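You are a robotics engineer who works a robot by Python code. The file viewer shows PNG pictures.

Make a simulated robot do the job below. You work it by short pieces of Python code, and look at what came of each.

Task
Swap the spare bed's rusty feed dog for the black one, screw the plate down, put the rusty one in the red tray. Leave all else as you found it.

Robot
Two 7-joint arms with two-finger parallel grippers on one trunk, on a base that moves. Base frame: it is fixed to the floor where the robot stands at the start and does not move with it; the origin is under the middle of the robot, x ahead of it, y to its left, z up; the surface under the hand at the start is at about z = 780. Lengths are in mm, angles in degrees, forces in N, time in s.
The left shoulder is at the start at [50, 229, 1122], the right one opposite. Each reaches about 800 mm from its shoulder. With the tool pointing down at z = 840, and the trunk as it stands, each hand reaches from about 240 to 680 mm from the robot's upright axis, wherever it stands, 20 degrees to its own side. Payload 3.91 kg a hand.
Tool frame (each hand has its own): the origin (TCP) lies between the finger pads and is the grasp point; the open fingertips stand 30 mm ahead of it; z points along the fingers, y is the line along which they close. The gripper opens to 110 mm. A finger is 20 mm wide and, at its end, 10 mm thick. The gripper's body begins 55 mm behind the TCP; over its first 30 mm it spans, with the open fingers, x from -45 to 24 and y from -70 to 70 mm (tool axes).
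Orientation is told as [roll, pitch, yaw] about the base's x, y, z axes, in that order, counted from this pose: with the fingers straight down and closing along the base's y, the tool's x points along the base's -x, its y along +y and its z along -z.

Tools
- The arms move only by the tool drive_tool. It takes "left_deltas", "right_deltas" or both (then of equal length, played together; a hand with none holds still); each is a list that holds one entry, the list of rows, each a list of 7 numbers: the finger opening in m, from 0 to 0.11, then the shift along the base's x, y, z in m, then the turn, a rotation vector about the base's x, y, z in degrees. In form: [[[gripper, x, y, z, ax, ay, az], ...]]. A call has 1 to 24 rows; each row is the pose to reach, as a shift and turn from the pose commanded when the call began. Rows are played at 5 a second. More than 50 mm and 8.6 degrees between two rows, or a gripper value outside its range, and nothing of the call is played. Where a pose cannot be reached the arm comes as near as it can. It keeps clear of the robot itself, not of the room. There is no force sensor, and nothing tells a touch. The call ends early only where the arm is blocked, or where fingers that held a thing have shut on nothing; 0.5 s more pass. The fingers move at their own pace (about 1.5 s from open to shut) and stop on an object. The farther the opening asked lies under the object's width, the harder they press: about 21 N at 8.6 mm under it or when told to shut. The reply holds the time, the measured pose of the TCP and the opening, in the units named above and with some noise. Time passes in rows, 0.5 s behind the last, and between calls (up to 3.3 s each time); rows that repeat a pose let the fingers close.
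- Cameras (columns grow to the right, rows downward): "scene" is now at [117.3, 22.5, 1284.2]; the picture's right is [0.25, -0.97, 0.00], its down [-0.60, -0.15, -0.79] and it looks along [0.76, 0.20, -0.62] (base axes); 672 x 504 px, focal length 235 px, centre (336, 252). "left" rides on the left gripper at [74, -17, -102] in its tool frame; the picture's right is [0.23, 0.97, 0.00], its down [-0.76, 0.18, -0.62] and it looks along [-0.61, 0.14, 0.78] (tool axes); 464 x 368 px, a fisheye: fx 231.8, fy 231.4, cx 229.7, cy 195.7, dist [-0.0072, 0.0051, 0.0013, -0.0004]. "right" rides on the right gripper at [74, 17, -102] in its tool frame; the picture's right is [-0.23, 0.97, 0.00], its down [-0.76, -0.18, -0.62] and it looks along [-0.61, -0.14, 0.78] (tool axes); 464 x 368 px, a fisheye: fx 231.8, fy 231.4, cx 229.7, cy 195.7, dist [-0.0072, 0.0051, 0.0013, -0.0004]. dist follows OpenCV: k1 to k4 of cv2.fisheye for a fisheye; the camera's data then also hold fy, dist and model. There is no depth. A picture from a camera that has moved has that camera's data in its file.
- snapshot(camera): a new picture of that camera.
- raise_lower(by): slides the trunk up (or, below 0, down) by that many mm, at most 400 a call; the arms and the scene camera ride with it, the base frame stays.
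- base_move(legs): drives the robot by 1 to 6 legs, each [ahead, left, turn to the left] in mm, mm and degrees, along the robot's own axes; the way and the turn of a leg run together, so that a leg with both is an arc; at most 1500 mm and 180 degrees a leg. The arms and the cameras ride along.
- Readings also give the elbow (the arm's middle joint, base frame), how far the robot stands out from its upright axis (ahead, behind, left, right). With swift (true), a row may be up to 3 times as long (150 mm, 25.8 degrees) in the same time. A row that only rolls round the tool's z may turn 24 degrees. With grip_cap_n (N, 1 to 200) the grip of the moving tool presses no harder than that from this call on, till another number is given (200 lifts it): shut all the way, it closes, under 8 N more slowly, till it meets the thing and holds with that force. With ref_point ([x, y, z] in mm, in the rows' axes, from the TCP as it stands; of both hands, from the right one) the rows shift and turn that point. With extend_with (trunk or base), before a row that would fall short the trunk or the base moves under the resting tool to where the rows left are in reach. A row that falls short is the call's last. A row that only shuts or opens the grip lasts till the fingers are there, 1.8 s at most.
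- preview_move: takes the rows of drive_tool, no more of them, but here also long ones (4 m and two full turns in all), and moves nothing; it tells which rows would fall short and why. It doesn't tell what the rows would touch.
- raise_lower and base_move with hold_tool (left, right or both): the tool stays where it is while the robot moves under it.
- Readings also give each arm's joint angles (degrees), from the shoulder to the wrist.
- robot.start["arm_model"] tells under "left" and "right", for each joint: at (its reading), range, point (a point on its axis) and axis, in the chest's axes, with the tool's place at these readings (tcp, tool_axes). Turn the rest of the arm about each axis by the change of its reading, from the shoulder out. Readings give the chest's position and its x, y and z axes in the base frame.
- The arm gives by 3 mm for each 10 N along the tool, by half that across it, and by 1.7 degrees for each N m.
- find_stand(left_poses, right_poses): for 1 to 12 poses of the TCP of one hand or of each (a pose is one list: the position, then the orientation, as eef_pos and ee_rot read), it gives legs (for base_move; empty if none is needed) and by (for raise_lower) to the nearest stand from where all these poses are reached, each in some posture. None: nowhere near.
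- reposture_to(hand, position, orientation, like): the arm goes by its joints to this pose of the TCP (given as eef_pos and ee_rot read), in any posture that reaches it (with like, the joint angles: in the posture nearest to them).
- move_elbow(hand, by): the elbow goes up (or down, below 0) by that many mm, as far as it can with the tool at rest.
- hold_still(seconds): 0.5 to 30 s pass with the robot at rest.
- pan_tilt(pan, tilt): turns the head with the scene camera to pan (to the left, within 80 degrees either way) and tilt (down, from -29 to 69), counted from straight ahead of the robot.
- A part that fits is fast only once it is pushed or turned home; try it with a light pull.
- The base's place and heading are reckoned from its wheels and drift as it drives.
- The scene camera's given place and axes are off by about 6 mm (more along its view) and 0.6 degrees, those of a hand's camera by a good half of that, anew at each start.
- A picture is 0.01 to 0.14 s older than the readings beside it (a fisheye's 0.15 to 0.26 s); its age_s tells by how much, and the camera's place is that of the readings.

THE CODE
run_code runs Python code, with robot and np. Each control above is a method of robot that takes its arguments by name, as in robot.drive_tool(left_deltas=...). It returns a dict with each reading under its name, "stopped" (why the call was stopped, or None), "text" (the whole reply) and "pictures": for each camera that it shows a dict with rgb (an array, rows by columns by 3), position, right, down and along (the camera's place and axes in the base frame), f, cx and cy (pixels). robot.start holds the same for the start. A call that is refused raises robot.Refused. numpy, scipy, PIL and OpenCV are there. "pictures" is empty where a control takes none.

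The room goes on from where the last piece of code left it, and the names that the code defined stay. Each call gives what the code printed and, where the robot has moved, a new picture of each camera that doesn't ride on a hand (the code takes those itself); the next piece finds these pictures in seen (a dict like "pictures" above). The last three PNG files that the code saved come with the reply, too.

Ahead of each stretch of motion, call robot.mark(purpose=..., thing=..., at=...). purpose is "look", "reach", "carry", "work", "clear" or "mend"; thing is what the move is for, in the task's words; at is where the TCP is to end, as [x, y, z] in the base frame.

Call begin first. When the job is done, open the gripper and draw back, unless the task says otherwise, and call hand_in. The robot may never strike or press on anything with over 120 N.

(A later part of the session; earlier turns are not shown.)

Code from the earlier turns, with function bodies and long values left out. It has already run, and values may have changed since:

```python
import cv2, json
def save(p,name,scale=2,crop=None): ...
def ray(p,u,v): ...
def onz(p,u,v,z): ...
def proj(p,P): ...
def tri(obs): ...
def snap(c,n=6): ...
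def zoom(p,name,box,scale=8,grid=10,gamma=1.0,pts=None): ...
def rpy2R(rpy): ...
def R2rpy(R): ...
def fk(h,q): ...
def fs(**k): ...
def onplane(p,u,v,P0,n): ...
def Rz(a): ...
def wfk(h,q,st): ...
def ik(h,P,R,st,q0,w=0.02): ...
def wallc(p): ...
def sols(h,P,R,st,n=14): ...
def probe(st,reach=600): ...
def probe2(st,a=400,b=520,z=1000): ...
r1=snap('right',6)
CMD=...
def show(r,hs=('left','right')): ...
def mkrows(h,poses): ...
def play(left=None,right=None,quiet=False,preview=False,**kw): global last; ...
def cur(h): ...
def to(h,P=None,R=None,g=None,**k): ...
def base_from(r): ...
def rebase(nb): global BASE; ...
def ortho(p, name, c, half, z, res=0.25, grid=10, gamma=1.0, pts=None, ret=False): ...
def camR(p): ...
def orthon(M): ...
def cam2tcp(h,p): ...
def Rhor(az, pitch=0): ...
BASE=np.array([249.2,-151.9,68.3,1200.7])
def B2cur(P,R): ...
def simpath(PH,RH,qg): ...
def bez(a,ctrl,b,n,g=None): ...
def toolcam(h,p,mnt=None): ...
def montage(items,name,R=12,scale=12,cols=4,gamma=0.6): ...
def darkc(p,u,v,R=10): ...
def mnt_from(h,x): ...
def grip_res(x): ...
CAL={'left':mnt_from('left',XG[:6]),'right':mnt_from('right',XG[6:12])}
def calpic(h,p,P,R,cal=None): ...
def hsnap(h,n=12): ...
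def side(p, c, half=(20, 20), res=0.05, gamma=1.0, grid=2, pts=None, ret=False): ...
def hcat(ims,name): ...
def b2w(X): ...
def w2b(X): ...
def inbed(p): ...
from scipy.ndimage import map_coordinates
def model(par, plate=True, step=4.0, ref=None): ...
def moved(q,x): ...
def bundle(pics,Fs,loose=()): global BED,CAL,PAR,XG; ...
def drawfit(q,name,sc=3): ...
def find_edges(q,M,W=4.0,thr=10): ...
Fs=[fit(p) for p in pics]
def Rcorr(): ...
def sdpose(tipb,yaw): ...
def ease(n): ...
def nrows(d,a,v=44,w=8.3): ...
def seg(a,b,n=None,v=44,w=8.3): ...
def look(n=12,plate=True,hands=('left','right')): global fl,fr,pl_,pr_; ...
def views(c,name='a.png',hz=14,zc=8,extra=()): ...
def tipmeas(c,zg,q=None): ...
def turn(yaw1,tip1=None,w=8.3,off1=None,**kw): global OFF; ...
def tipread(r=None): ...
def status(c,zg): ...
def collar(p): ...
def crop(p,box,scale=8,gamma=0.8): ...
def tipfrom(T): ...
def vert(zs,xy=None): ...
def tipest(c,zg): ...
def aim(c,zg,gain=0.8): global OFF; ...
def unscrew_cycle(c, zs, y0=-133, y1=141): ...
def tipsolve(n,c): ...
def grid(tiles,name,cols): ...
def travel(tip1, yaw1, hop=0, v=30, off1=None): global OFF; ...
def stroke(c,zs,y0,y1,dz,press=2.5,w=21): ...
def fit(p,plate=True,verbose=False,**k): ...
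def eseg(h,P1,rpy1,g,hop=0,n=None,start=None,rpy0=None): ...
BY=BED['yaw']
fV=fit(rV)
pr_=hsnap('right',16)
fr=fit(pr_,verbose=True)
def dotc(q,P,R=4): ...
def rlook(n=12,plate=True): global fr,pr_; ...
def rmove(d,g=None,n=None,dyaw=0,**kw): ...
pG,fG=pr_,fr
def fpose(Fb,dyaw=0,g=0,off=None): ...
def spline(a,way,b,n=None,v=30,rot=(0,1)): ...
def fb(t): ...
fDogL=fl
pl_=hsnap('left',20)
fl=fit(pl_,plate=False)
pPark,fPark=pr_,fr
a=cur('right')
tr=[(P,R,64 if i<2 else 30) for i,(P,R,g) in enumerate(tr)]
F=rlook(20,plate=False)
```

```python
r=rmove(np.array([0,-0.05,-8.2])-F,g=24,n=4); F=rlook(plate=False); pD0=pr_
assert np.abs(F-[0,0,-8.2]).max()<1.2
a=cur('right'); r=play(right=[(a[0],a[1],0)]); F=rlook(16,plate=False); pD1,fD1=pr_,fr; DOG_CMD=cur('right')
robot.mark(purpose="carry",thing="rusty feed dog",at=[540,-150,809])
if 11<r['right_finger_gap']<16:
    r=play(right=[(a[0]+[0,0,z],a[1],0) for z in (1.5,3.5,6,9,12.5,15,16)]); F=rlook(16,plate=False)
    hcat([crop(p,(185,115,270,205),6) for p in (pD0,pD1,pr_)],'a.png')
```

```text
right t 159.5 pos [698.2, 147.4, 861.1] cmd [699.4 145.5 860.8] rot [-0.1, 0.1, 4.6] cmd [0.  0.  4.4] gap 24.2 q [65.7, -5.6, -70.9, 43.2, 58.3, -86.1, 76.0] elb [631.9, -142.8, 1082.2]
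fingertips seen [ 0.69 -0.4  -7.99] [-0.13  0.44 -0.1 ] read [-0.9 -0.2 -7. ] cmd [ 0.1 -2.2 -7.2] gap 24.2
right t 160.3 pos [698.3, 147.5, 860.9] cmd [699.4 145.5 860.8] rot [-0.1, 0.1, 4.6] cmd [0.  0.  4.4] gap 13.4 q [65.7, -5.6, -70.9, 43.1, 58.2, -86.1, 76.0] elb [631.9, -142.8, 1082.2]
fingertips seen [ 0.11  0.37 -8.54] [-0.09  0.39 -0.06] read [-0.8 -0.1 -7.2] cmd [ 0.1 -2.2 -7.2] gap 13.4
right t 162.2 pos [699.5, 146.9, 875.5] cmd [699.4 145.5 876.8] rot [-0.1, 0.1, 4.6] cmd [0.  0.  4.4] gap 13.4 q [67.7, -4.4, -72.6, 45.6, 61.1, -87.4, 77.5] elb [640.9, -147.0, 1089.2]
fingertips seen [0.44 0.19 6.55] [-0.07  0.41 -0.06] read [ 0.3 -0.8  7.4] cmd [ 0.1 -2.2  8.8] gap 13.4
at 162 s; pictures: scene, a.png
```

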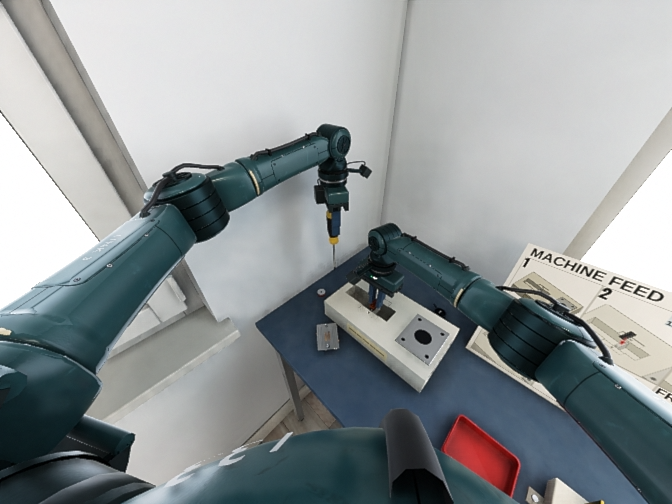

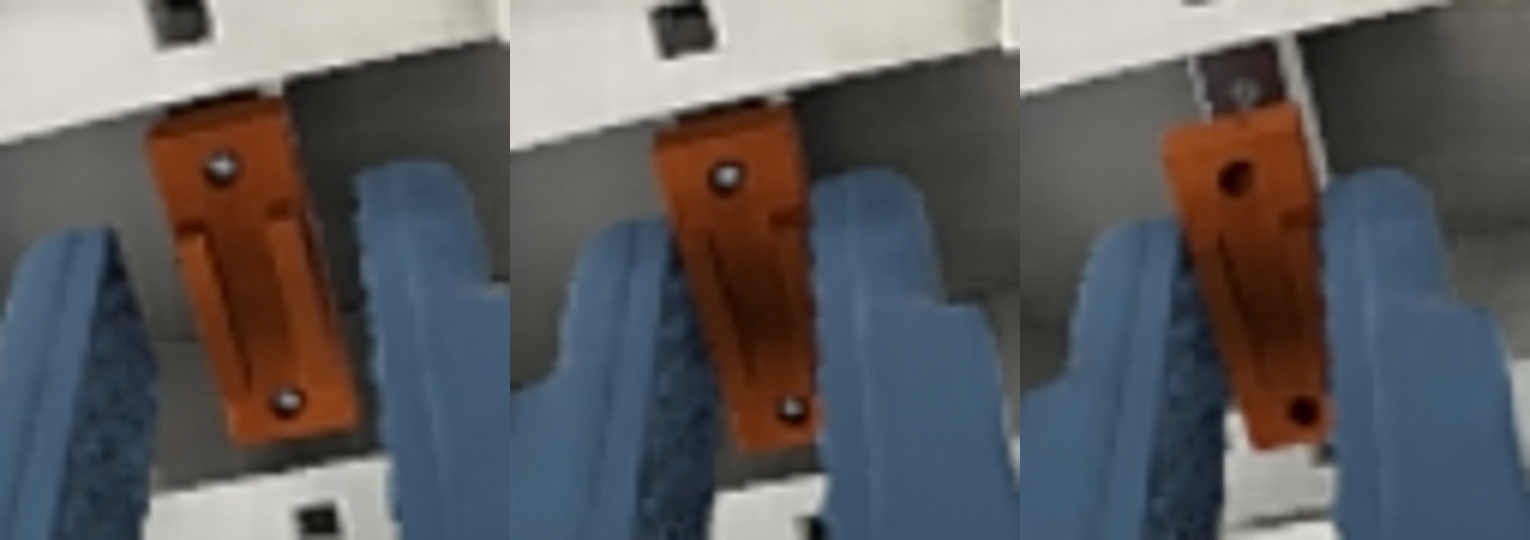

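```python
pD2,fD2=pr_,fr
def toworld(q):
    o=dict(q); o['position']=b2w(q['position'])
    for k in ['right','down','along']: o[k]=Rz(BY)@q[k]
    return o
r1c=calpic('right',r1,[474.6,-225.9,1030.9],rpy2R([0.05,0.05,-0.15]))
hcat([ortho(q,None,(540,-412),(40,45),783,0.2,grid=10,gamma=0.6) for q in (r1c,toworld(Fs[0]),toworld(Fs[4]))],'a.png')
for j4 in (130,135,140,144): print(j4,np.linalg.norm(fk('right',[0,0,0,j4,0,0,0])[2][5]-[50,-229,0]))
for P,yaw in [([560,-90,809],BY),([538,-413,809],-92),([538,-413,809],88),([565,-413,835],-92)]:
    print(P,yaw)
    for q,pts in sorted(sols('right',P,rpy2R([0,0,yaw]),BASE,12),key=lambda s:s[1][3][2]): print('   ',q.round(),pts[3].round())
    play(right=[(np.array([600,0,900.]),rpy2R([0,0,BY]),0),(np.array([560,-90,860.]),rpy2R([0,0,BY]),0),(np.array([600,-250,890.]),rpy2R([0,0,yaw/2]),0),(np.array([620,-413,890.]),rpy2R([0,0,yaw]),0),(np.array([565,-413,835.]),rpy2R([0,0,yaw]),0),(np.array(P,float),rpy2R([0,0,yaw]),0)][:6 if P[1]<-200 else 2],preview=True)
```

```text
130 294.1241432769416
135 270.48538162535914
140 246.3354007624727
144 226.67898633106662
[560, -90, 809] 4.445519837296799
    [   3.   10.  -35.  118.   10. -114.   69.] [ 478. -359.  895.]
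    [  -9.  -15.  -17.  118.  -19. -112.   38.] [ 355. -288.  904.]
    [  11.   19.  -45.  118.   23. -110.   82.] [ 536. -377.  912.]
    [ -11.  -23.  -13.  118.  -26. -109.   30.] [ 327. -262.  919.]
    [  40.   34.  -77.  118. -134.   93.  -72.] [ 661. -373.  997.]
    [  41.   34.  -79.  118. -133.   92.  -71.] [ 666. -371. 1002.]
    [ 56.  35. -95. 118.  53. -83. 117.] [ 699. -352. 1049.]
    [  75.   30. -116.  118.   61.  -68.  126.] [ 726. -310. 1119.]
2 rows: every row is in reach
[538, -413, 809] -92
    [ -31.  -23.   48.  141.   10. -104.   77.] [ 253. -335.  945.]
    [ -31.  -23.   48.  141.   10. -104.   77.] [ 253. -335.  945.]
    [ -35.  -19.   45.  141.   13. -103.   83.] [ 246. -362.  950.]
    [ -39.  -16.   42.  141.   16. -102.   88.] [ 242. -388.  956.]
    [ -56.    9.   29.  141. -152.   90.  -63.] [ 261. -530. 1016.]
    [-60.  17.  26. 141.  31. -86. 124.] [ 281. -564. 1038.]
    [  77.  106. -146.  141. -152.   51.    4.] [ 538. -635. 1202.]
    [  12.   98.  -88.  141. -160.   45.   22.] [ 601. -601. 1225.]
    [ -11.   99.  -66.  141. -162.   44.   28.] [ 616. -590. 1229.]
    [ 130.   73.  147.  141.    9.  -41. -136.] [ 657. -551. 1238.]
6 rows: right hand would fall short: row 4, 5, 6 (row 4: joint 4 at its end (1 is at the shoulder); short by 146.0 mm and 41.0 degrees; another posture of the arm reaches the last pose; with extend_with the robot looks for a place from which the rows are in reach)
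[538, -413, 809] 88
    [ 78.  -1. 147. 141. -34. -69. 149.] [ 677. -176. 1121.]
    [  31.   99. -106.  141. -158.   46. -161.] [ 589. -609. 1221.]
    [ 21.  98. -96. 141.  21. -45.  21.] [ 596. -605. 1223.]
    [  9.  98. -86. 141.  20. -45.  23.] [ 603. -600. 1225.]
    [  7.  98. -84. 141.  20. -45.  23.] [ 604. -599. 1226.]
    [  7.  98. -84. 141.  20. -45.  23.] [ 604. -599. 1226.]
    [  7.  98. -83. 141.  20. -45.  24.] [ 604. -599. 1226.]
    [ -6.  99. -71. 141.  18. -44.  26.] [ 613. -593. 1228.]
    [-10.  99. -67. 141.  18. -44.  27.] [ 615. -591. 1229.]
    [135.  75. 143. 141.  11. -41.  40.] [ 649. -560. 1237.]
6 rows: right hand would fall short: row 4 (row 4: joint 4 at its end (1 is at the shoulder); short by 146.0 mm and 39.0 degrees; another posture of the arm reaches the last pose; with extend_with the robot looks for a place from which the rows are in reach)
[565, -413, 835] -92
    [ -36.   -7.   42.  143.   20. -110.   95.] [ 276. -423.  941.]
    [ 64. -21. 126. 143. -40. -86.  -5.] [ 587. -116. 1063.]
    [ 70. -17. 130. 143. -41. -81. -10.] [ 614. -123. 1087.]
    [ 86.  -1. 141. 143. -43. -66. -27.] [ 685. -173. 1161.]
    [ 91.   6. 144. 143. -42. -59. -35.] [ 706. -206. 1191.]
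    [  77.  112. -135.  143.   41.  -55.  172.] [ 511. -643. 1210.]
    [  75.  111. -134.  143. -139.   54.   -7.] [ 515. -642. 1213.]
    [ 96.  13. 147. 143. -40. -53. -43.] [ 721. -241. 1216.]
    [  30.  104.  -97.  143. -145.   45.    9.] [ 577. -613. 1250.]
    [  17.  104.  -85.  143. -147.   43.   13.] [ 590. -603. 1256.]
    [  -5.  106.  -66.  143. -151.   40.   21.] [ 613. -585. 1267.]
6 rows: right hand would fall short: row 4, 5 (row 4: joint 4 at its end (1 is at the shoulder); short by 146.0 mm and 41.0 degrees; another posture of the arm reaches the last pose; with extend_with the robot looks for a place from which the rows are in reach)
at 162 s; pictures: scene, a.png
```

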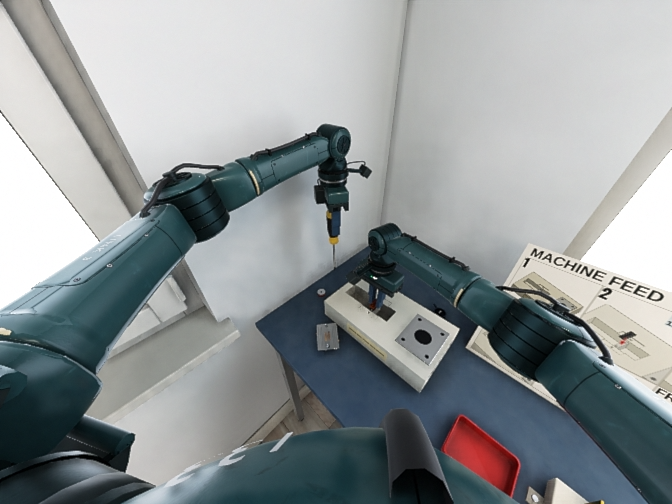

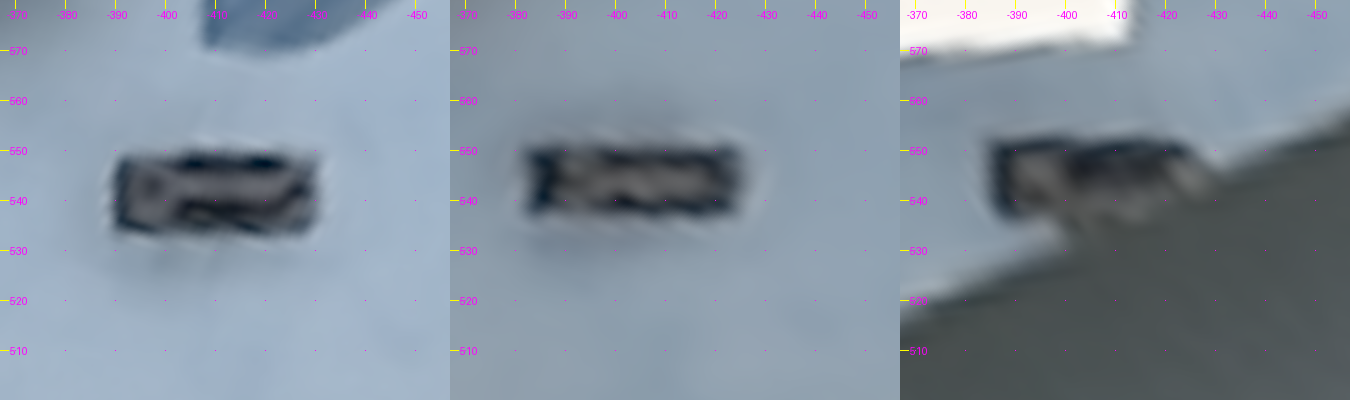

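```python
def edgez(q,P0,P1,zs=np.arange(-66,-52,0.1)):
    g=q['rgbf'].mean(2); s=np.linspace(0,1,60)[:,None]; L=np.array(P0)*(1-s)+np.array(P1)*s; pr=[]
    for z in zs:
        uv=proj(q,np.c_[L,np.full(60,z)]); pr.append(map_coordinates(g,[uv[:,1],uv[:,0]],order=1).mean())
    d=np.gradient(np.array(pr)); w=np.clip(d-0.6*d.max(),0,None); return (w*zs).sum()/w.sum()
print(edgez(Fs[4],[-80,-200.5],[20,-200.5]),edgez(Fs[7],[89.2,105],[89.2,-60]),edgez(fPark,[-89.2,10],[-89.2,-120]))
print(edgez(fV,[-152,19.8],[-141,19.8],np.arange(-64,-54,0.1)))
```

```text
-57.403811538919 -59.569936842564736 -58.32480416008183
nan
at 162 s; pictures: none, as the robot has not moved
```

```python
RUST=(np.array([552,-95,809.6]),rpy2R([0,0,50]),0)
robot.mark(purpose="carry",thing="rusty feed dog",at=[552,-95,810])
a=cur('right')
tr=spline(a,[a[0]+[0,0,18],[660,90,898],[556,-88,892],[552,-95,850]],RUST,v=36,rot=(0.05,0.8)); print(np.array([t[0] for t in tr]).round(1))
play(right=tr,preview=True)
r=play(right=tr); pr_=hsnap('right',12); print(r['chest position'])
hcat([crop(pD2,(185,115,270,205),6),crop(pr_,(185,115,270,205),6)],'a.png')
```

```text
[[695.6 140.2 892.3]
 [678.2 115.7 896.5]
 [660.   87.7 897. ]
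 [642.5  59.2 896.6]
 [625.4  30.5 895.9]
 [608.4   1.7 895. ]
 [591.6 -27.1 893.4]
 [574.8 -55.8 889.9]
 [558.7 -83.5 881. ]
 [552.6 -94.  851.9]
 [552.  -95.  824.9]
 [552.  -95.  812.3]
 [552.  -95.  809.6]]
13 rows: every row is in reach
right t 165.0 pos [551.4, -94.2, 810.5] cmd [552.  -95.  809.6] rot [-0.1, 0.1, 50.0] cmd [ 0.  0. 50.] gap 13.4 q [48.2, 34.6, -87.5, 118.8, 49.7, -87.7, 68.9] elb [684.0, -364.4, 1024.0]
[258.0, -185.3, 1202.1]
at 165 s; pictures: scene, a.png
```

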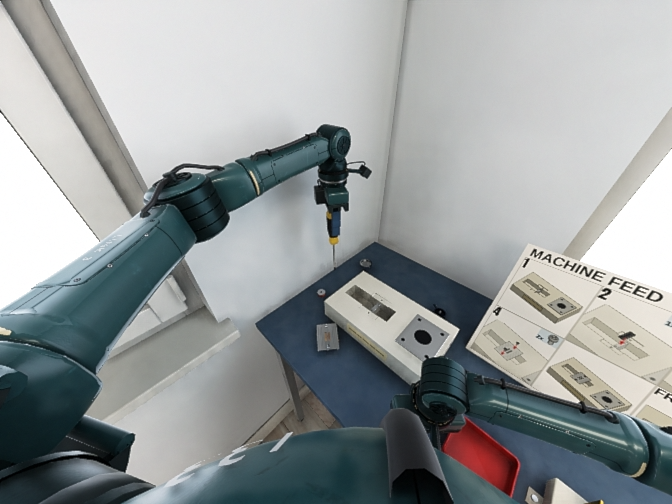

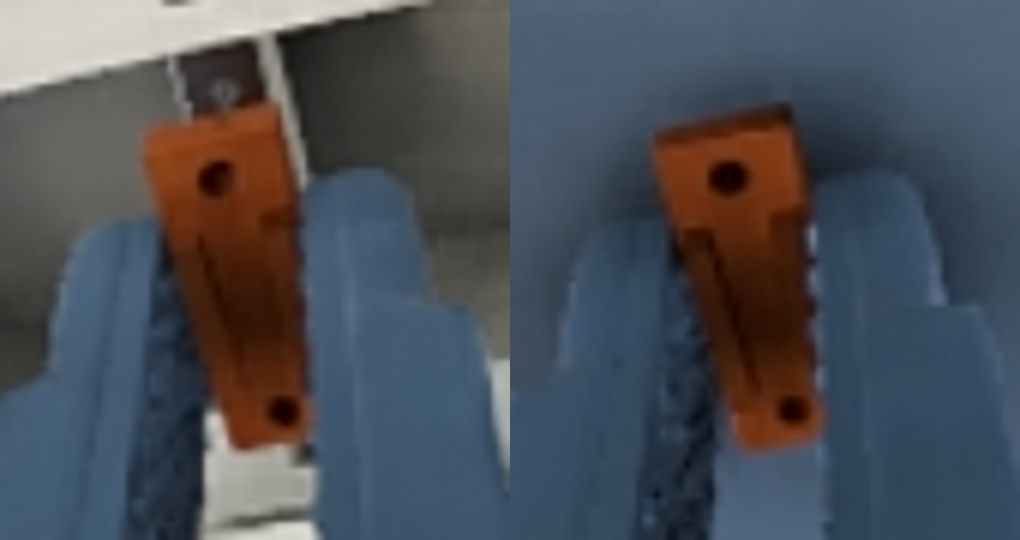

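```python
robot.mark(purpose="clear",thing="rusty feed dog",at=[575,-125,852])
a=cur('right'); RUST_READ=np.array(last['right_eef_pos'])
tr=[(a[0],a[1],32)]+spline((a[0],a[1],32),[a[0]+[0,0,32]],([580,-130,852],rpy2R([0,0,60]),32),rot=(0.4,1),n=5)
r=play(right=tr); pRust=hsnap('right',12)
pl_=hsnap('left',12); fl=fit(pl_,plate=False,verbose=True); flB=fl
BASE=np.array([257.0,-184.7,34.77,1201.3]); BASE_B=BASE.copy(); CMD_B={h:dict(CMD[h]) for h in CMD}; READ_B=dict(last)
robot.mark(purpose="reach",thing="black feed dog",at=[544,-406,811])
d=Rz(-BASE[2])@np.array([-130,0,0.])
r=robot.base_move(legs=[[float(d[0]),float(d[1]),0]]); last=r; print(r['robot x, y, heading'],r['chest position'],r['chest axes'][0],READ_B['robot x, y, heading'],READ_B['chest position'],READ_B['chest axes'][0])
nb=base_from(r); nb[3]=BASE[3]; rebase(nb); show(r)
tr=spline(cur('right'),[[520,-260,856]],([544,-406,840],rpy2R([0,0,90]),32),v=44)
play(right=tr,preview=True)
```

```text
right t 166.9 pos [580.2, -129.8, 850.3] cmd [ 580. -130.  852.] rot [0.1, -0.1, 59.9] cmd [ 0.  0. 60.] gap 32.0 q [52.4, 44.4, -85.2, 127.0, 55.6, -88.5, 56.5] elb [700.3, -406.0, 1059.2]
fit left [ 0.68  0.33 -0.04  0.19  0.02 -0.15] n 348 inl 348 med 0.06
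[129.5, -187.2, 34.6] [127.1, -185.4, 1202.2] [0.8218, 0.5698, 0.0002] [256.6, -184.4, 34.8] [258.3, -184.9, 1201.9] [0.8216, 0.57, -0.0001]
left t 168.5 pos [546.6, 294.3, 1056.2] cmd [ 548.4  294.5 1056.4] rot [-0.8, 0.6, 151.7] cmd [ -0.9   0.7 152. ] gap 29.0 q [90.8, 16.5, -81.0, 48.9, 84.0, -96.5, 149.2] elb [247.7, 260.2, 1210.3]
right t 168.5 pos [449.5, -129.4, 850.6] cmd [ 450.9 -131.5  852. ] rot [0.1, -0.1, 59.9] cmd [ 0.  0. 60.] gap 32.0 q [52.4, 44.3, -85.2, 127.0, 55.6, -88.5, 56.6] elb [570.5, -406.9, 1056.6]
9 rows: every row is in reach
at 168 s; pictures: scene
```

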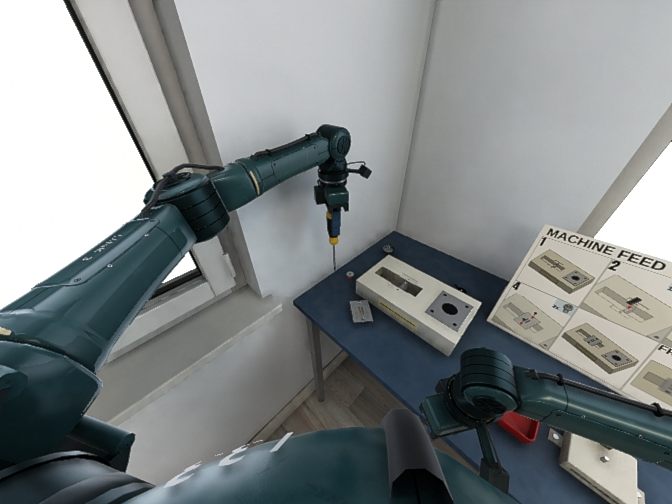

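```python
CMD['right']['P']=np.array([449.5,-130.0,852]); CMD['left']['P']=CMD_B['left']['P']+[-130.5,-0.5,0]; BASE=BASE_B+[-130.5,-0.5,0,0]
tr=spline(cur('right'),[[520,-260,856]],([544,-406,838],rpy2R([0,0,90]),32),v=40)
r=play(right=tr); pB0=hsnap('right',20); print(r['chest position'],pB0['tcp'][0],R2rpy(pB0['tcp'][1]))
hcat([crop(pB0,(175,90,275,200),7,0.55),ortho(pB0,None,(544,-406),(20,30),784.3,0.07,grid=2,gamma=0.55)],'a.png')
```

```text
right t 171.1 pos [542.6, -405.6, 837.4] cmd [ 544. -406.  838.] rot [0.1, -0.3, 89.9] cmd [ 0.  0. 90.] gap 32.0 q [42.6, 100.1, -89.1, 127.3, 64.7, -49.5, -18.6] elb [456.0, -610.5, 1226.5]
[126.9, -185.4, 1202.2] [ 542.62427358 -405.45715256  837.41040754] [ 0.11657099 -0.33933539 89.85079534]
at 171 s; pictures: scene, a.png
```

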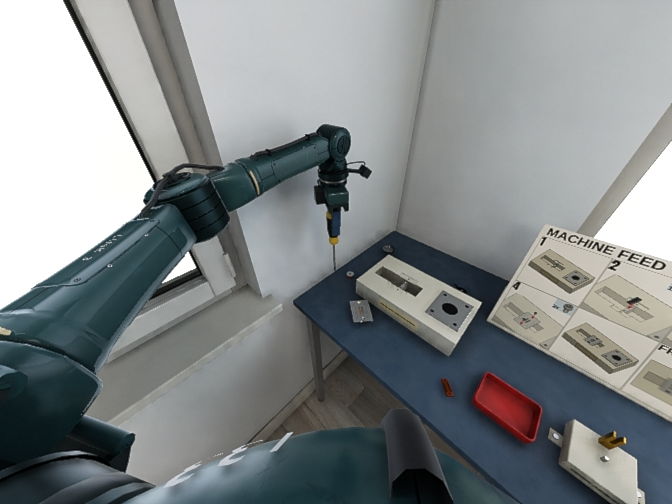

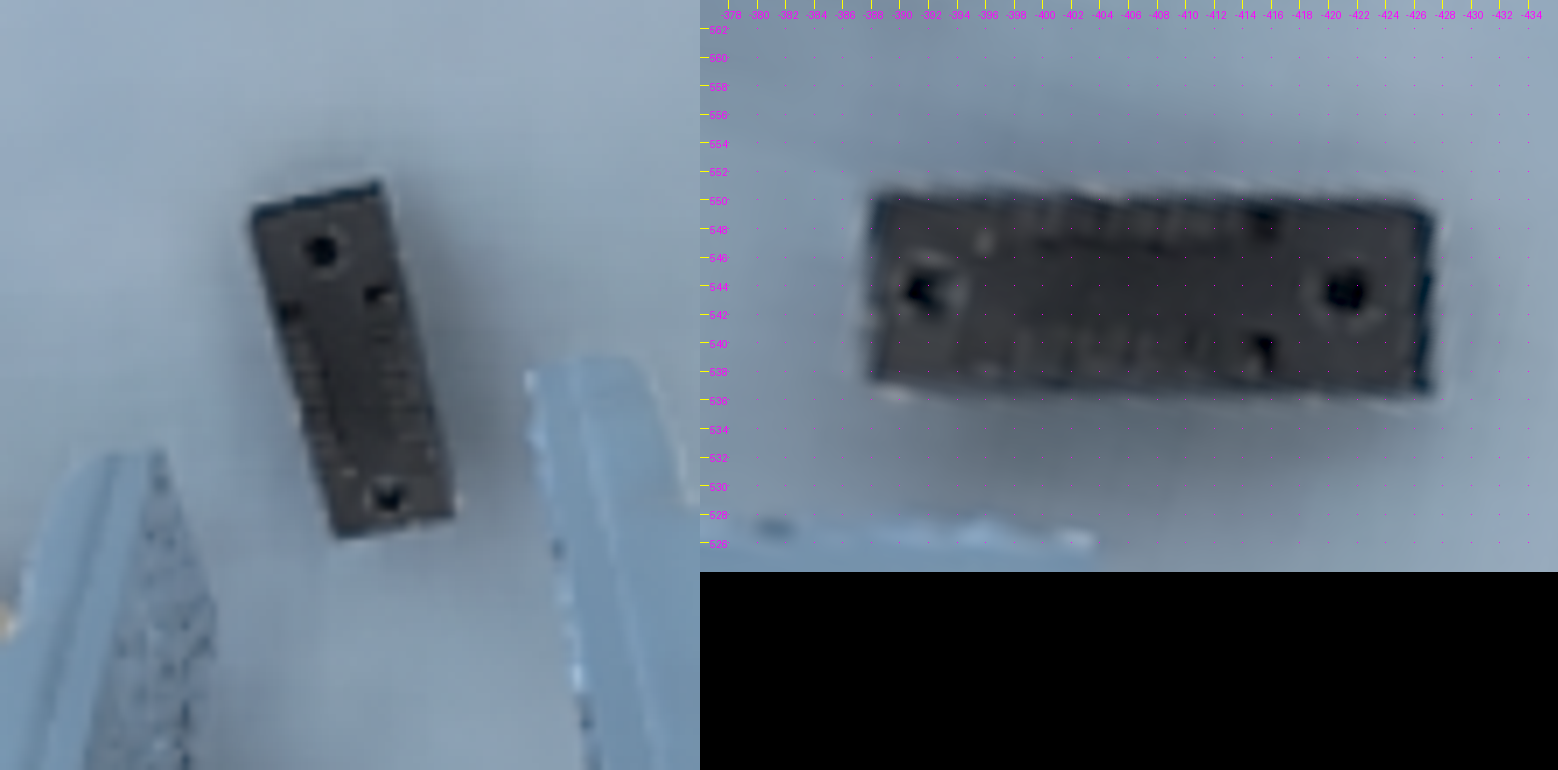

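```python
Fw=pB0['tcp'][0]+pB0['tcp'][1]@[0,0,30]
P=CMD['right']['P']+np.r_[np.array([543.6,-406.7])-Fw[:2],0]; P[2]=811.0
r=play(right=to('right',P,[0,0,89.4],g=24,n=5)); pB1=hsnap('right',16)
hcat([crop(p,(185,115,270,205),6,0.6) for p in (pD0,pB1)],'a.png')
```

```text
right t 172.3 pos [544.8, -407.0, 809.9] cmd [ 545.  -407.4  811. ] rot [0.0, -0.5, 89.3] cmd [ 0.   0.  89.4] gap 24.0 q [40.7, 96.3, -91.0, 123.5, 61.4, -46.5, -16.1] elb [469.3, -604.9, 1210.9]
at 172 s; pictures: scene, a.png
```

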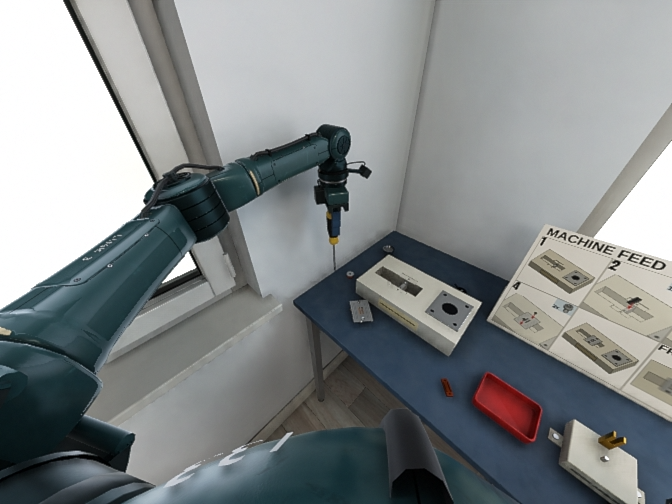

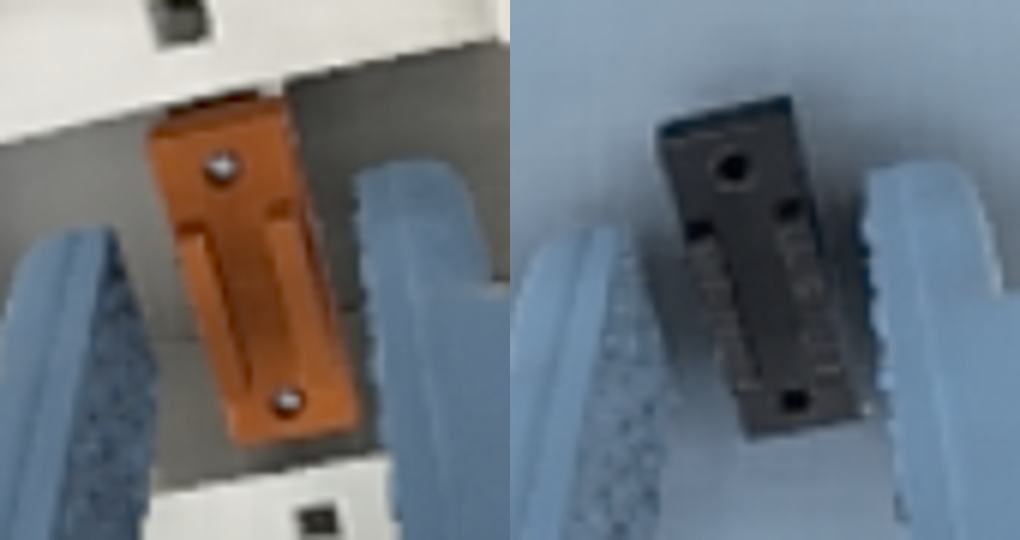

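```python
a=cur('right'); r=play(right=[(a[0],a[1],0)]); pB2=hsnap('right',12)
assert 12<r['right_finger_gap']<15
robot.mark(purpose="carry",thing="black feed dog",at=[float(x) for x in DOG_CMD[0]])
a=cur('right')
tr=spline(a,[a[0]+[0,0,35],[550,-330,872],[556,-100,890]],([562,138,893],rpy2R([0,0,BY]),0),v=44,rot=(0.06,1))
play(right=tr,preview=True); r=play(right=tr)
assert not r['stopped']
d=Rz(-BASE[2])@np.array([129.5,0.5,0.])
r=robot.base_move(legs=[[float(d[0]),float(d[1]),0]]); last=r; print(r['stopped'],r['robot x, y, heading'],r['chest position'],r['chest axes'][0])
nb=base_from(r); nb[3]=BASE[3]; rebase(nb); show(r)
pl_=hsnap('left',12); fl=fit(pl_,plate=False,verbose=True,sp=5,sr=.6); print(fl['tcpb'][0],R2rpy(fl['tcpb'][1]),flB['tcpb'][0],R2rpy(flB['tcpb'][1]))
F=rlook(16,plate=False); print(fr['x'])
hcat([crop(p,(185,115,270,205),6,0.6) for p in (pD1,pB2)]+[crop(pr_,(175,90,275,205),5,0.6)],'a.png')
```

```text
right t 173.1 pos [544.7, -407.0, 809.8] cmd [ 545.  -407.4  811. ] rot [0.0, -0.5, 89.3] cmd [ 0.   0.  89.4] gap 13.1 q [40.7, 96.3, -91.0, 123.5, 61.3, -46.5, -16.1] elb [469.3, -604.9, 1210.9]
16 rows: every row is in reach
right t 176.8 pos [562.0, 139.3, 892.5] cmd [562. 138. 893.] rot [0.1, -0.3, 4.3] cmd [0.  0.  4.4] gap 13.1 q [69.3, -1.0, -75.3, 53.3, 64.3, -88.9, 82.2] elb [526.5, -157.8, 1093.7]
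None [258.4, -184.9, 34.6] [257.8, -184.5, 1202.0] [0.8216, 0.57, -0.0004]
left t 178.4 pos [676.9, 296.2, 1056.4] cmd [ 678.3  295.9 1056.4] rot [-0.8, 0.6, 151.8] cmd [ -0.9   0.7 151.9] gap 29.0 q [90.9, 16.5, -81.0, 48.9, 84.1, -96.5, 149.2] elb [378.9, 261.1, 1210.4]
right t 178.4 pos [693.1, 139.8, 892.0] cmd [693.6 138.4 893. ] rot [0.1, -0.3, 4.3] cmd [0.  0.  4.4] gap 13.1 q [69.2, -1.0, -75.3, 53.2, 64.3, -88.8, 82.1] elb [655.9, -161.4, 1096.8]
fit left [-0.58  0.7   0.31  0.12  0.05 -0.09] n 187 inl 187 med 0.07
[-10.63800944 150.48853453 218.9991889 ] [ -0.93542533   0.45393852 147.30368674] [ -9.52530566 149.56156539 218.49194331] [ -1.015799     0.44821476 147.23811102]
fingertips seen [-8.68 -5.86 23.9 ] [ 0.17 -0.14 -0.13] read [-6.4 -7.3 23.9] cmd [-6.2 -8.8 24.9] gap 13.1
[-1.89338254  1.1599282   0.26439821  0.08872071  0.12667486 -0.03344467]
at 178 s; pictures: scene, a.png
```

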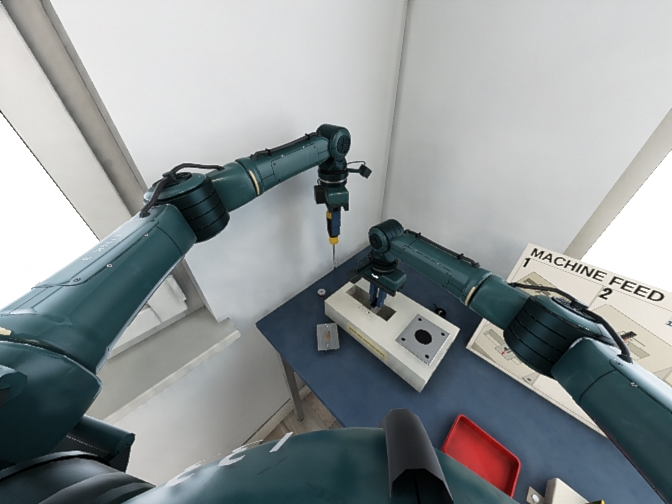

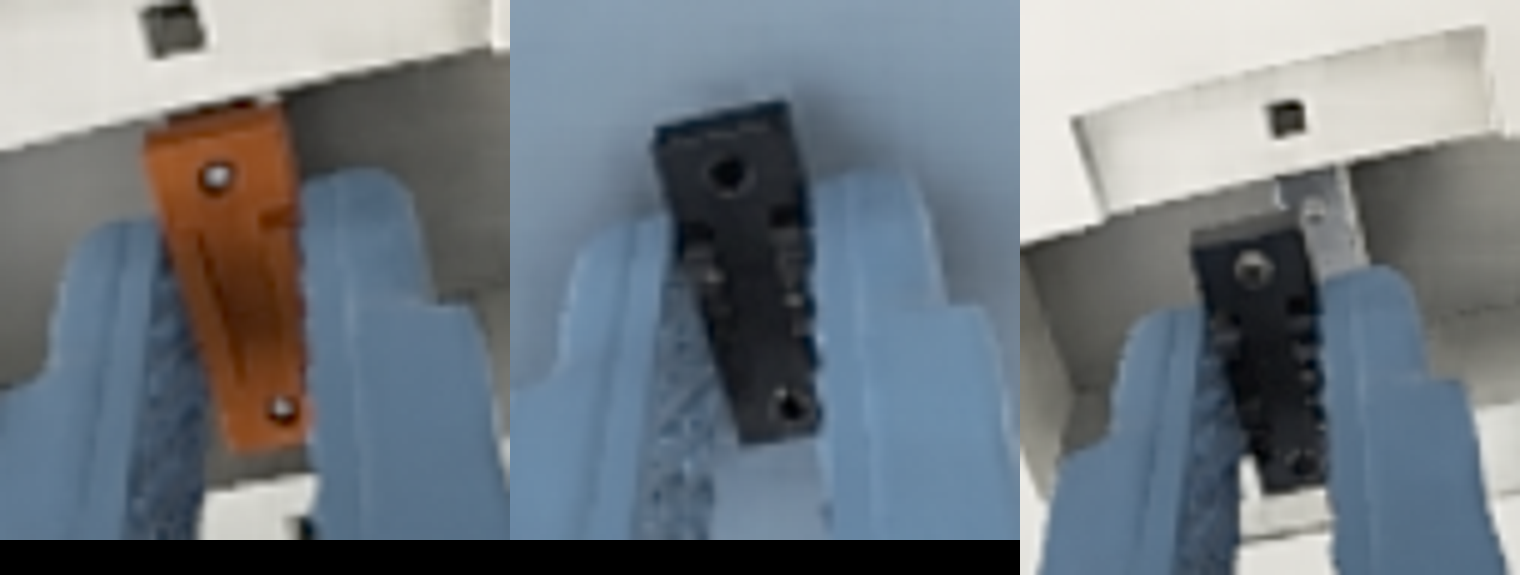

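```python
def holes(p):
    t=toolcam('right',p,CAL); a,xs,ys=ortho(t,None,(0,0),(24,10),25.7,0.1,ret=True); g=a.mean(2); out=[]
    for x0 in (14.5,-14.5):
        X,Y=np.meshgrid(xs,ys,indexing='ij'); c=np.array([x0,0.])
        for _ in range(4):
            rr=np.hypot(X-c[0],Y-c[1]); bg=np.median(g[(rr>2.6)&(rr<3.2)]); w=np.clip(bg*0.85-g,0,None)*(rr<2.8); c=np.array([(w*X).sum(),(w*Y).sum()])/w.sum()
        out.append(c.round(2))
    return out
print(holes(pD2),holes(pB2))
DT=np.array([0.4,0.3,-1.5])
a=cur('right'); P=a[0]+Rz(BY)@(DT-F)
r=play(right=spline(a,[P+[0,0,10]],(P,a[1],0),n=7)); F=rlook(16,plate=False)
pl_=hsnap('left',8)
hcat([ortho(toolcam('right',p,CAL),None,(0,0),(26,12),25.7,0.07,grid=2,gamma=0.6) for p in (pD2,pB2)]+[crop(pr_,(185,105,270,205),7,0.6)],'a.png')
```

```text
[array([14.36, -0.68]), array([-14.58,  -0.36])] [array([15.11, -0.19]), array([-14.15,  -0.47])]
right t 180.5 pos [700.5, 145.8, 866.9] cmd [702.2 145.3 867.6] rot [0.2, -0.3, 4.4] cmd [0.  0.  4.4] gap 13.1 q [68.0, -4.0, -75.7, 45.5, 63.2, -85.2, 78.2] elb [642.9, -148.2, 1091.3]
fingertips seen [ 1.4   0.41 -2.33] [ 0.12  0.05 -0.2 ] read [ 1.5 -1.9 -1.2] cmd [ 2.9 -2.6 -0.5] gap 13.1
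at 181 s; pictures: scene, a.png
```

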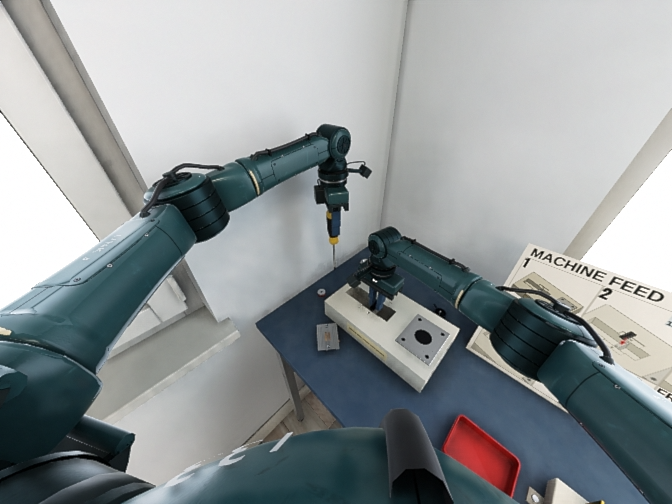

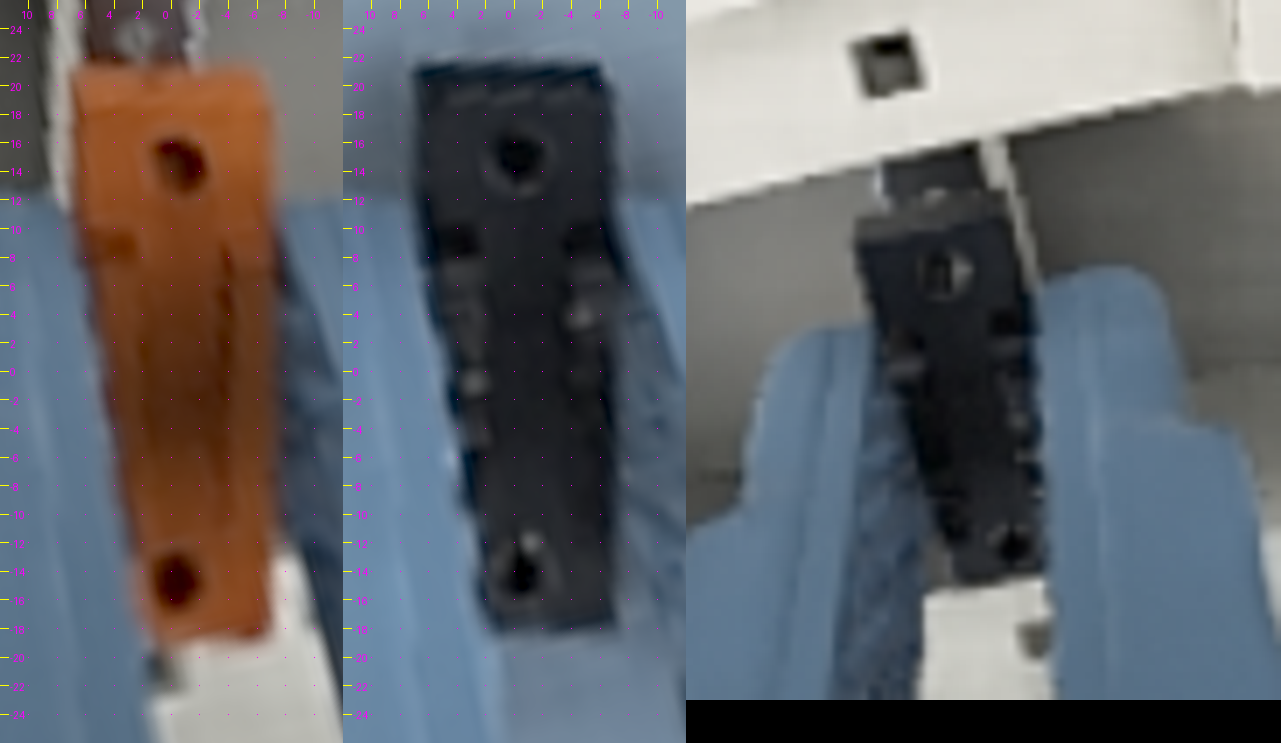

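```python
a=cur('right'); P=a[0]+Rz(BY)@np.array([-0.85,-0.15,0]); R=Rz(0.1)@a[1]
r=play(right=[(P+[0,0,z],R,0) for z in (-0.3,-1.2,-2.4,-3.8,-5.2,-6.4,-7.0)]); F=rlook(16,plate=False)
hcat([crop(p,(185,105,270,205),7,0.6) for p in (pD1,pr_)],'a.png')
```

```text
right t 182.2 pos [699.9, 145.8, 860.7] cmd [701.3 145.1 860.6] rot [0.3, -0.4, 4.4] cmd [0.  0.  4.5] gap 13.1 q [67.4, -4.2, -75.8, 44.9, 62.8, -84.3, 77.9] elb [640.1, -148.9, 1087.3]
fingertips seen [ 0.31 -0.03 -8.12] [ 0.13  0.01 -0.22] read [ 0.9 -1.8 -7.4] cmd [ 2.1 -2.8 -7.5] gap 13.1
at 182 s; pictures: scene, a.png
```

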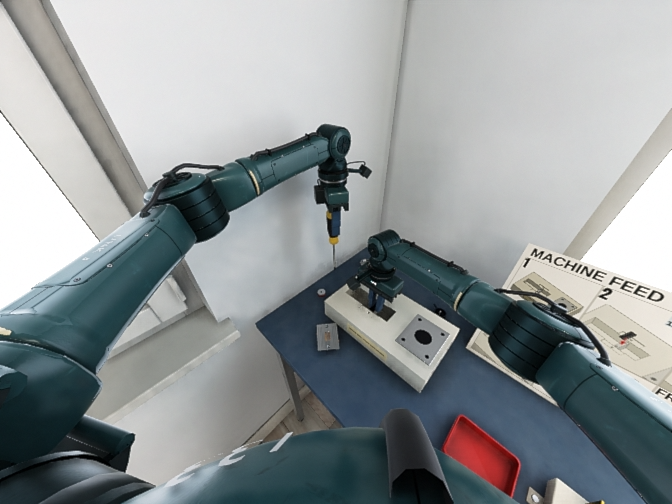

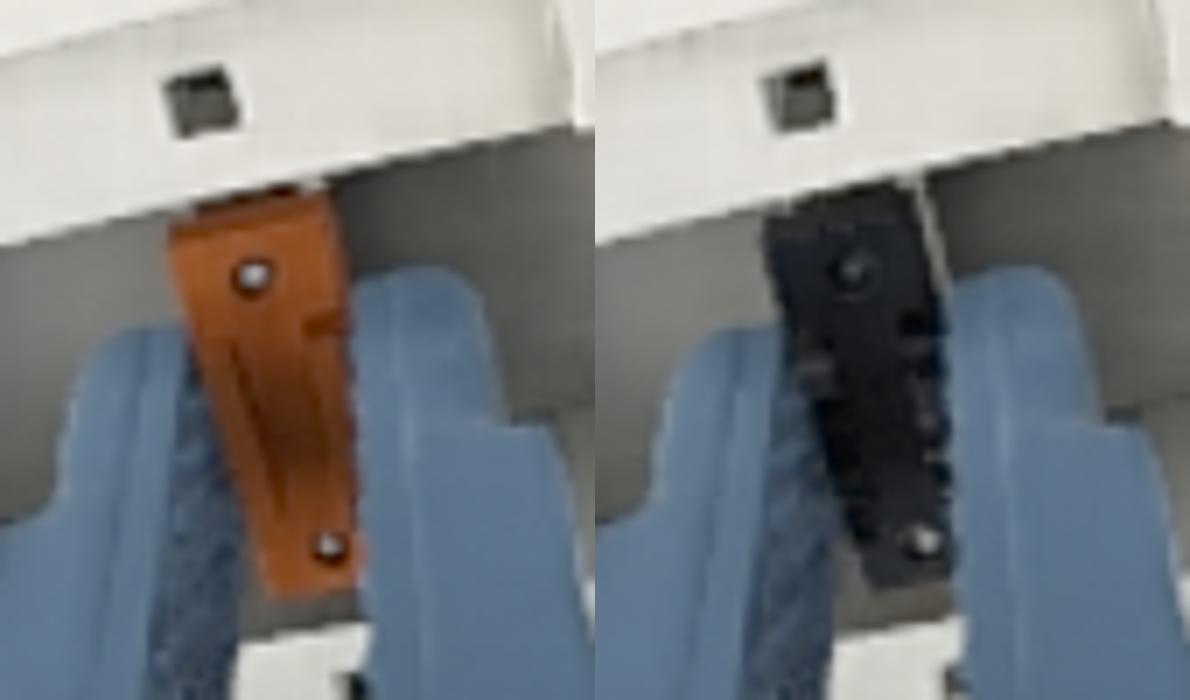

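```python
robot.mark(purpose="work",thing="black feed dog",at=[float(x) for x in CMD['right']['P']])
a=cur('right'); SEAT=a
r=play(right=[(a[0]+[0,0,z],a[1],0) for z in (-1.5,-3,-3.5)]); F=rlook(16,plate=False); p1=pr_
hcat([crop(p,(185,105,270,205),6,0.6) for p in (pD1,p1)],'a.png')
```

```text
right t 182.8 pos [699.9, 145.8, 860.6] cmd [701.3 145.1 857.1] rot [0.3, -0.4, 4.4] cmd [0.  0.  4.5] gap 13.1 q [67.3, -4.3, -75.7, 44.6, 62.7, -84.3, 77.7] elb [639.1, -146.7, 1083.8]
fingertips seen [ 0.31 -0.17 -8.68] [ 0.28 -0.09 -0.2 ] read [ 0.9 -1.8 -7.5] cmd [  2.1  -2.8 -11. ] gap 13.1
at 183 s; pictures: scene, a.png
```

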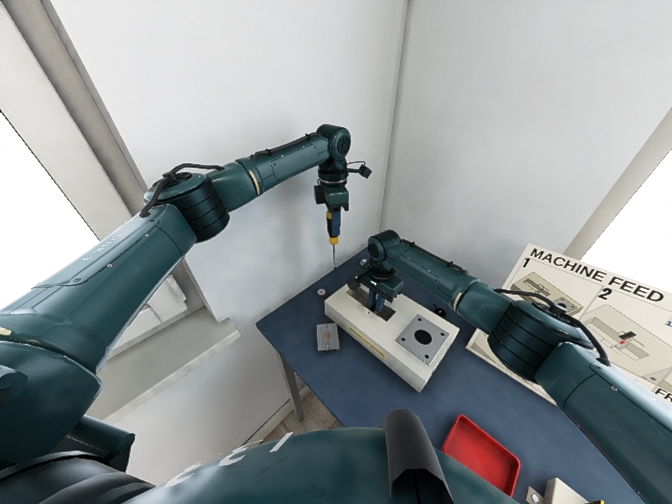

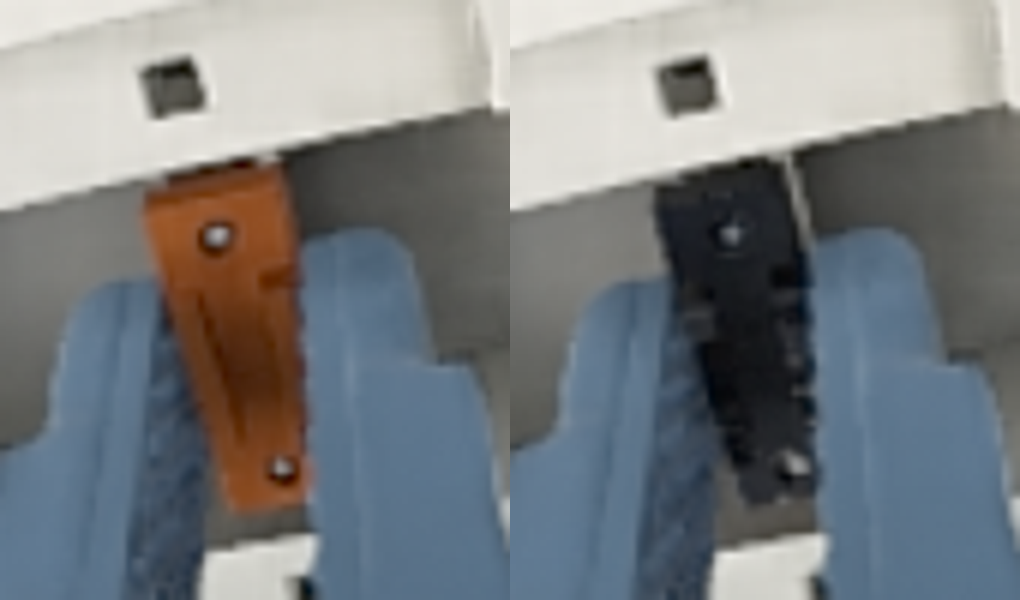

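```python
a=SEAT
r=play(right=[(a[0]+[0,0,z],a[1],0) for z in (0,2.0,2.4)]); F=rlook(16,plate=False); p2=pr_
def shift(pa,pb,box):
    x0,y0,x1,y1=box; A=pa['rgbf'][y0:y1,x0:x1].mean(2); B=pb['rgbf'][y0:y1,x0:x1].mean(2)
    W=np.eye(2,3,dtype=np.float32); cv2.findTransformECC(A,B,W,cv2.MOTION_TRANSLATION,(3,100,1e-6),None,1); return W[:,2].round(2)
print('bed shift',shift(p1,p2,(165,95,265,128)),'dog shift',shift(p1,p2,(205,140,240,192)))
hcat([crop(p,(185,105,270,205),6,0.6) for p in (p1,p2)],'a.png')
```

```text
right t 183.7 pos [699.8, 146.1, 861.2] cmd [701.3 145.1 863. ] rot [0.2, -0.4, 4.4] cmd [0.  0.  4.5] gap 13.1 q [67.4, -4.1, -75.7, 45.2, 62.7, -84.5, 78.0] elb [641.6, -145.6, 1085.8]
fingertips seen [ 0.3  -0.23 -8.6 ] [ 0.23 -0.06 -0.19] read [ 0.8 -1.5 -6.9] cmd [ 2.1 -2.8 -5.1] gap 13.1
bed shift [ 0.04 -0.05] dog shift [0.03 0.  ]
at 184 s; pictures: scene, a.png
```

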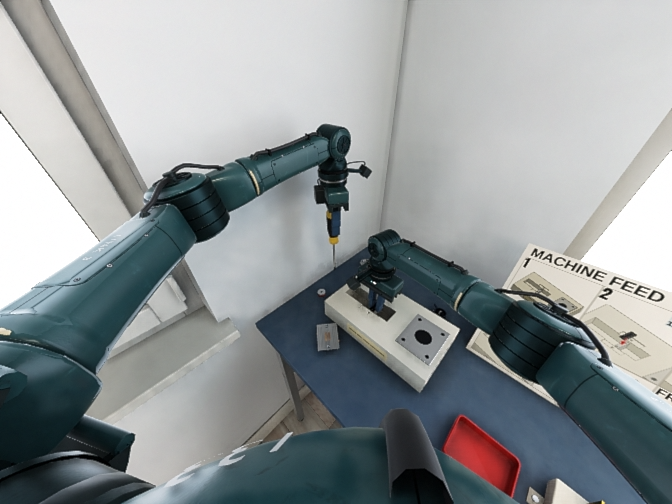

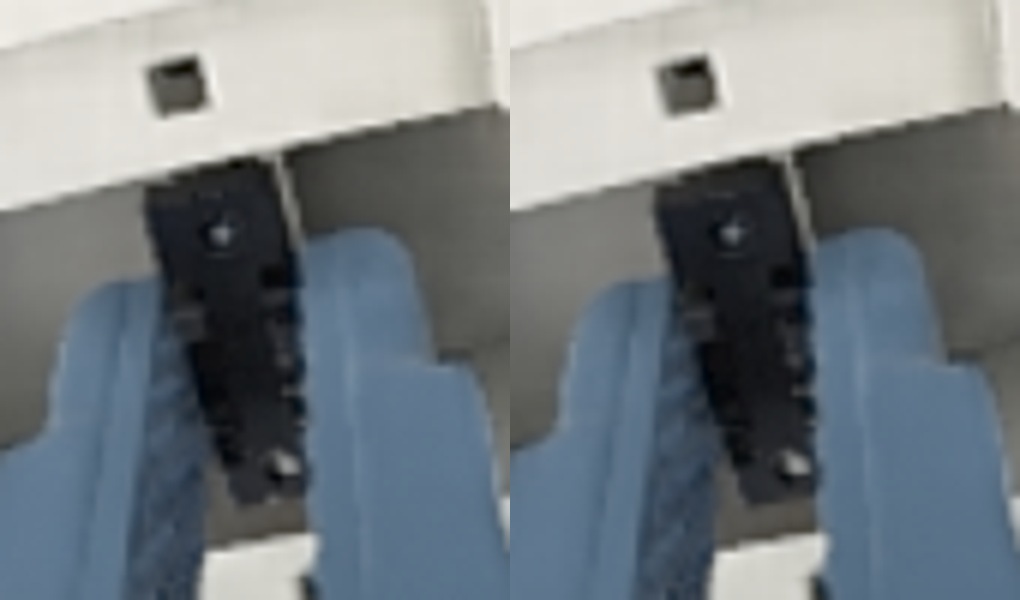

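```python
robot.mark(purpose="clear",thing="black feed dog",at=[float(x) for x in SEAT[0]+[0,0,30]])
a=SEAT
r=play(right=[(a[0]+[0,0,-1],a[1],0),(a[0],a[1],0),(a[0],a[1],30)],quiet=True); F=rlook(20,plate=False); fBlk=fr
ROFF=np.array([1.5,-2.9,1.4])
robot.mark(purpose="reach",thing="plate",at=[float(x) for x in fpose([-140.3,49.7,-53.5],50.5)[0]])
tr=spline(cur('right'),[fpose([0,0,22])[0],fpose([-30,8,26])[0],fpose([-128,46,24])[0],fpose([-146,50,18])[0],fpose([-143,50,-10])[0]],fpose([-141,49.7,-39],50.5,66),v=30,rot=(0.12,0.75))
tr=[(P,R,30 if i<2 else 66) for i,(P,R,g) in enumerate(tr)]; print(fb(tr))
r=play(right=tr); F=rlook(16,plate=False)
hcat([ortho(fBlk,None,(0,0),(26,14),-4.3,0.08,grid=2,gamma=0.55),ortho(toolcam('right',pr_,CAL),None,(0,0),(48,42),30+F[2]+47.7,0.14,grid=5,gamma=0.7)],'a.png')
```

```text
fingertips seen [-0.54 -0.97 -9.83] [ 0.3  -0.08 -0.17] read [ 0.7 -2.1 -9.5] cmd [ 2.1 -2.8 -7.5] gap 30.2
[[   1.8   -2.8    6.2    0.1]
 [  -8.1   -0.3   24.1    2.7]
 [ -30.6    6.6   26.5   10.8]
 [ -52.9   14.7   26.7   18.8]
 [ -75.    23.1   26.5   26.9]
 [ -97.2   31.7   25.9   35. ]
 [-119.4   39.9   24.7   43.1]
 [-140.7   46.3   18.7   50.5]
 [-142.    47.1   -4.5   50.5]
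 [-140.3   46.9  -25.3   50.5]
 [-139.6   46.8  -35.5   50.5]
 [-139.5   46.8  -37.6   50.5]]
right t 187.4 pos [553.8, 183.7, 831.0] cmd [556.3 183.5 830.5] rot [0.0, 0.0, 54.9] cmd [ 0.   0.  54.9] gap 66.0 q [63.1, -15.9, -84.6, 48.2, 62.1, -82.2, 44.7] elb [585.1, -110.2, 1068.4]
fingertips seen [-142.5    48.58  -38.69] [ 0.12  0.12 50.66] read [-142.    47.2  -37.1] cmd [-139.5   46.8  -37.6] gap 66.0
at 187 s; pictures: scene, a.png
```

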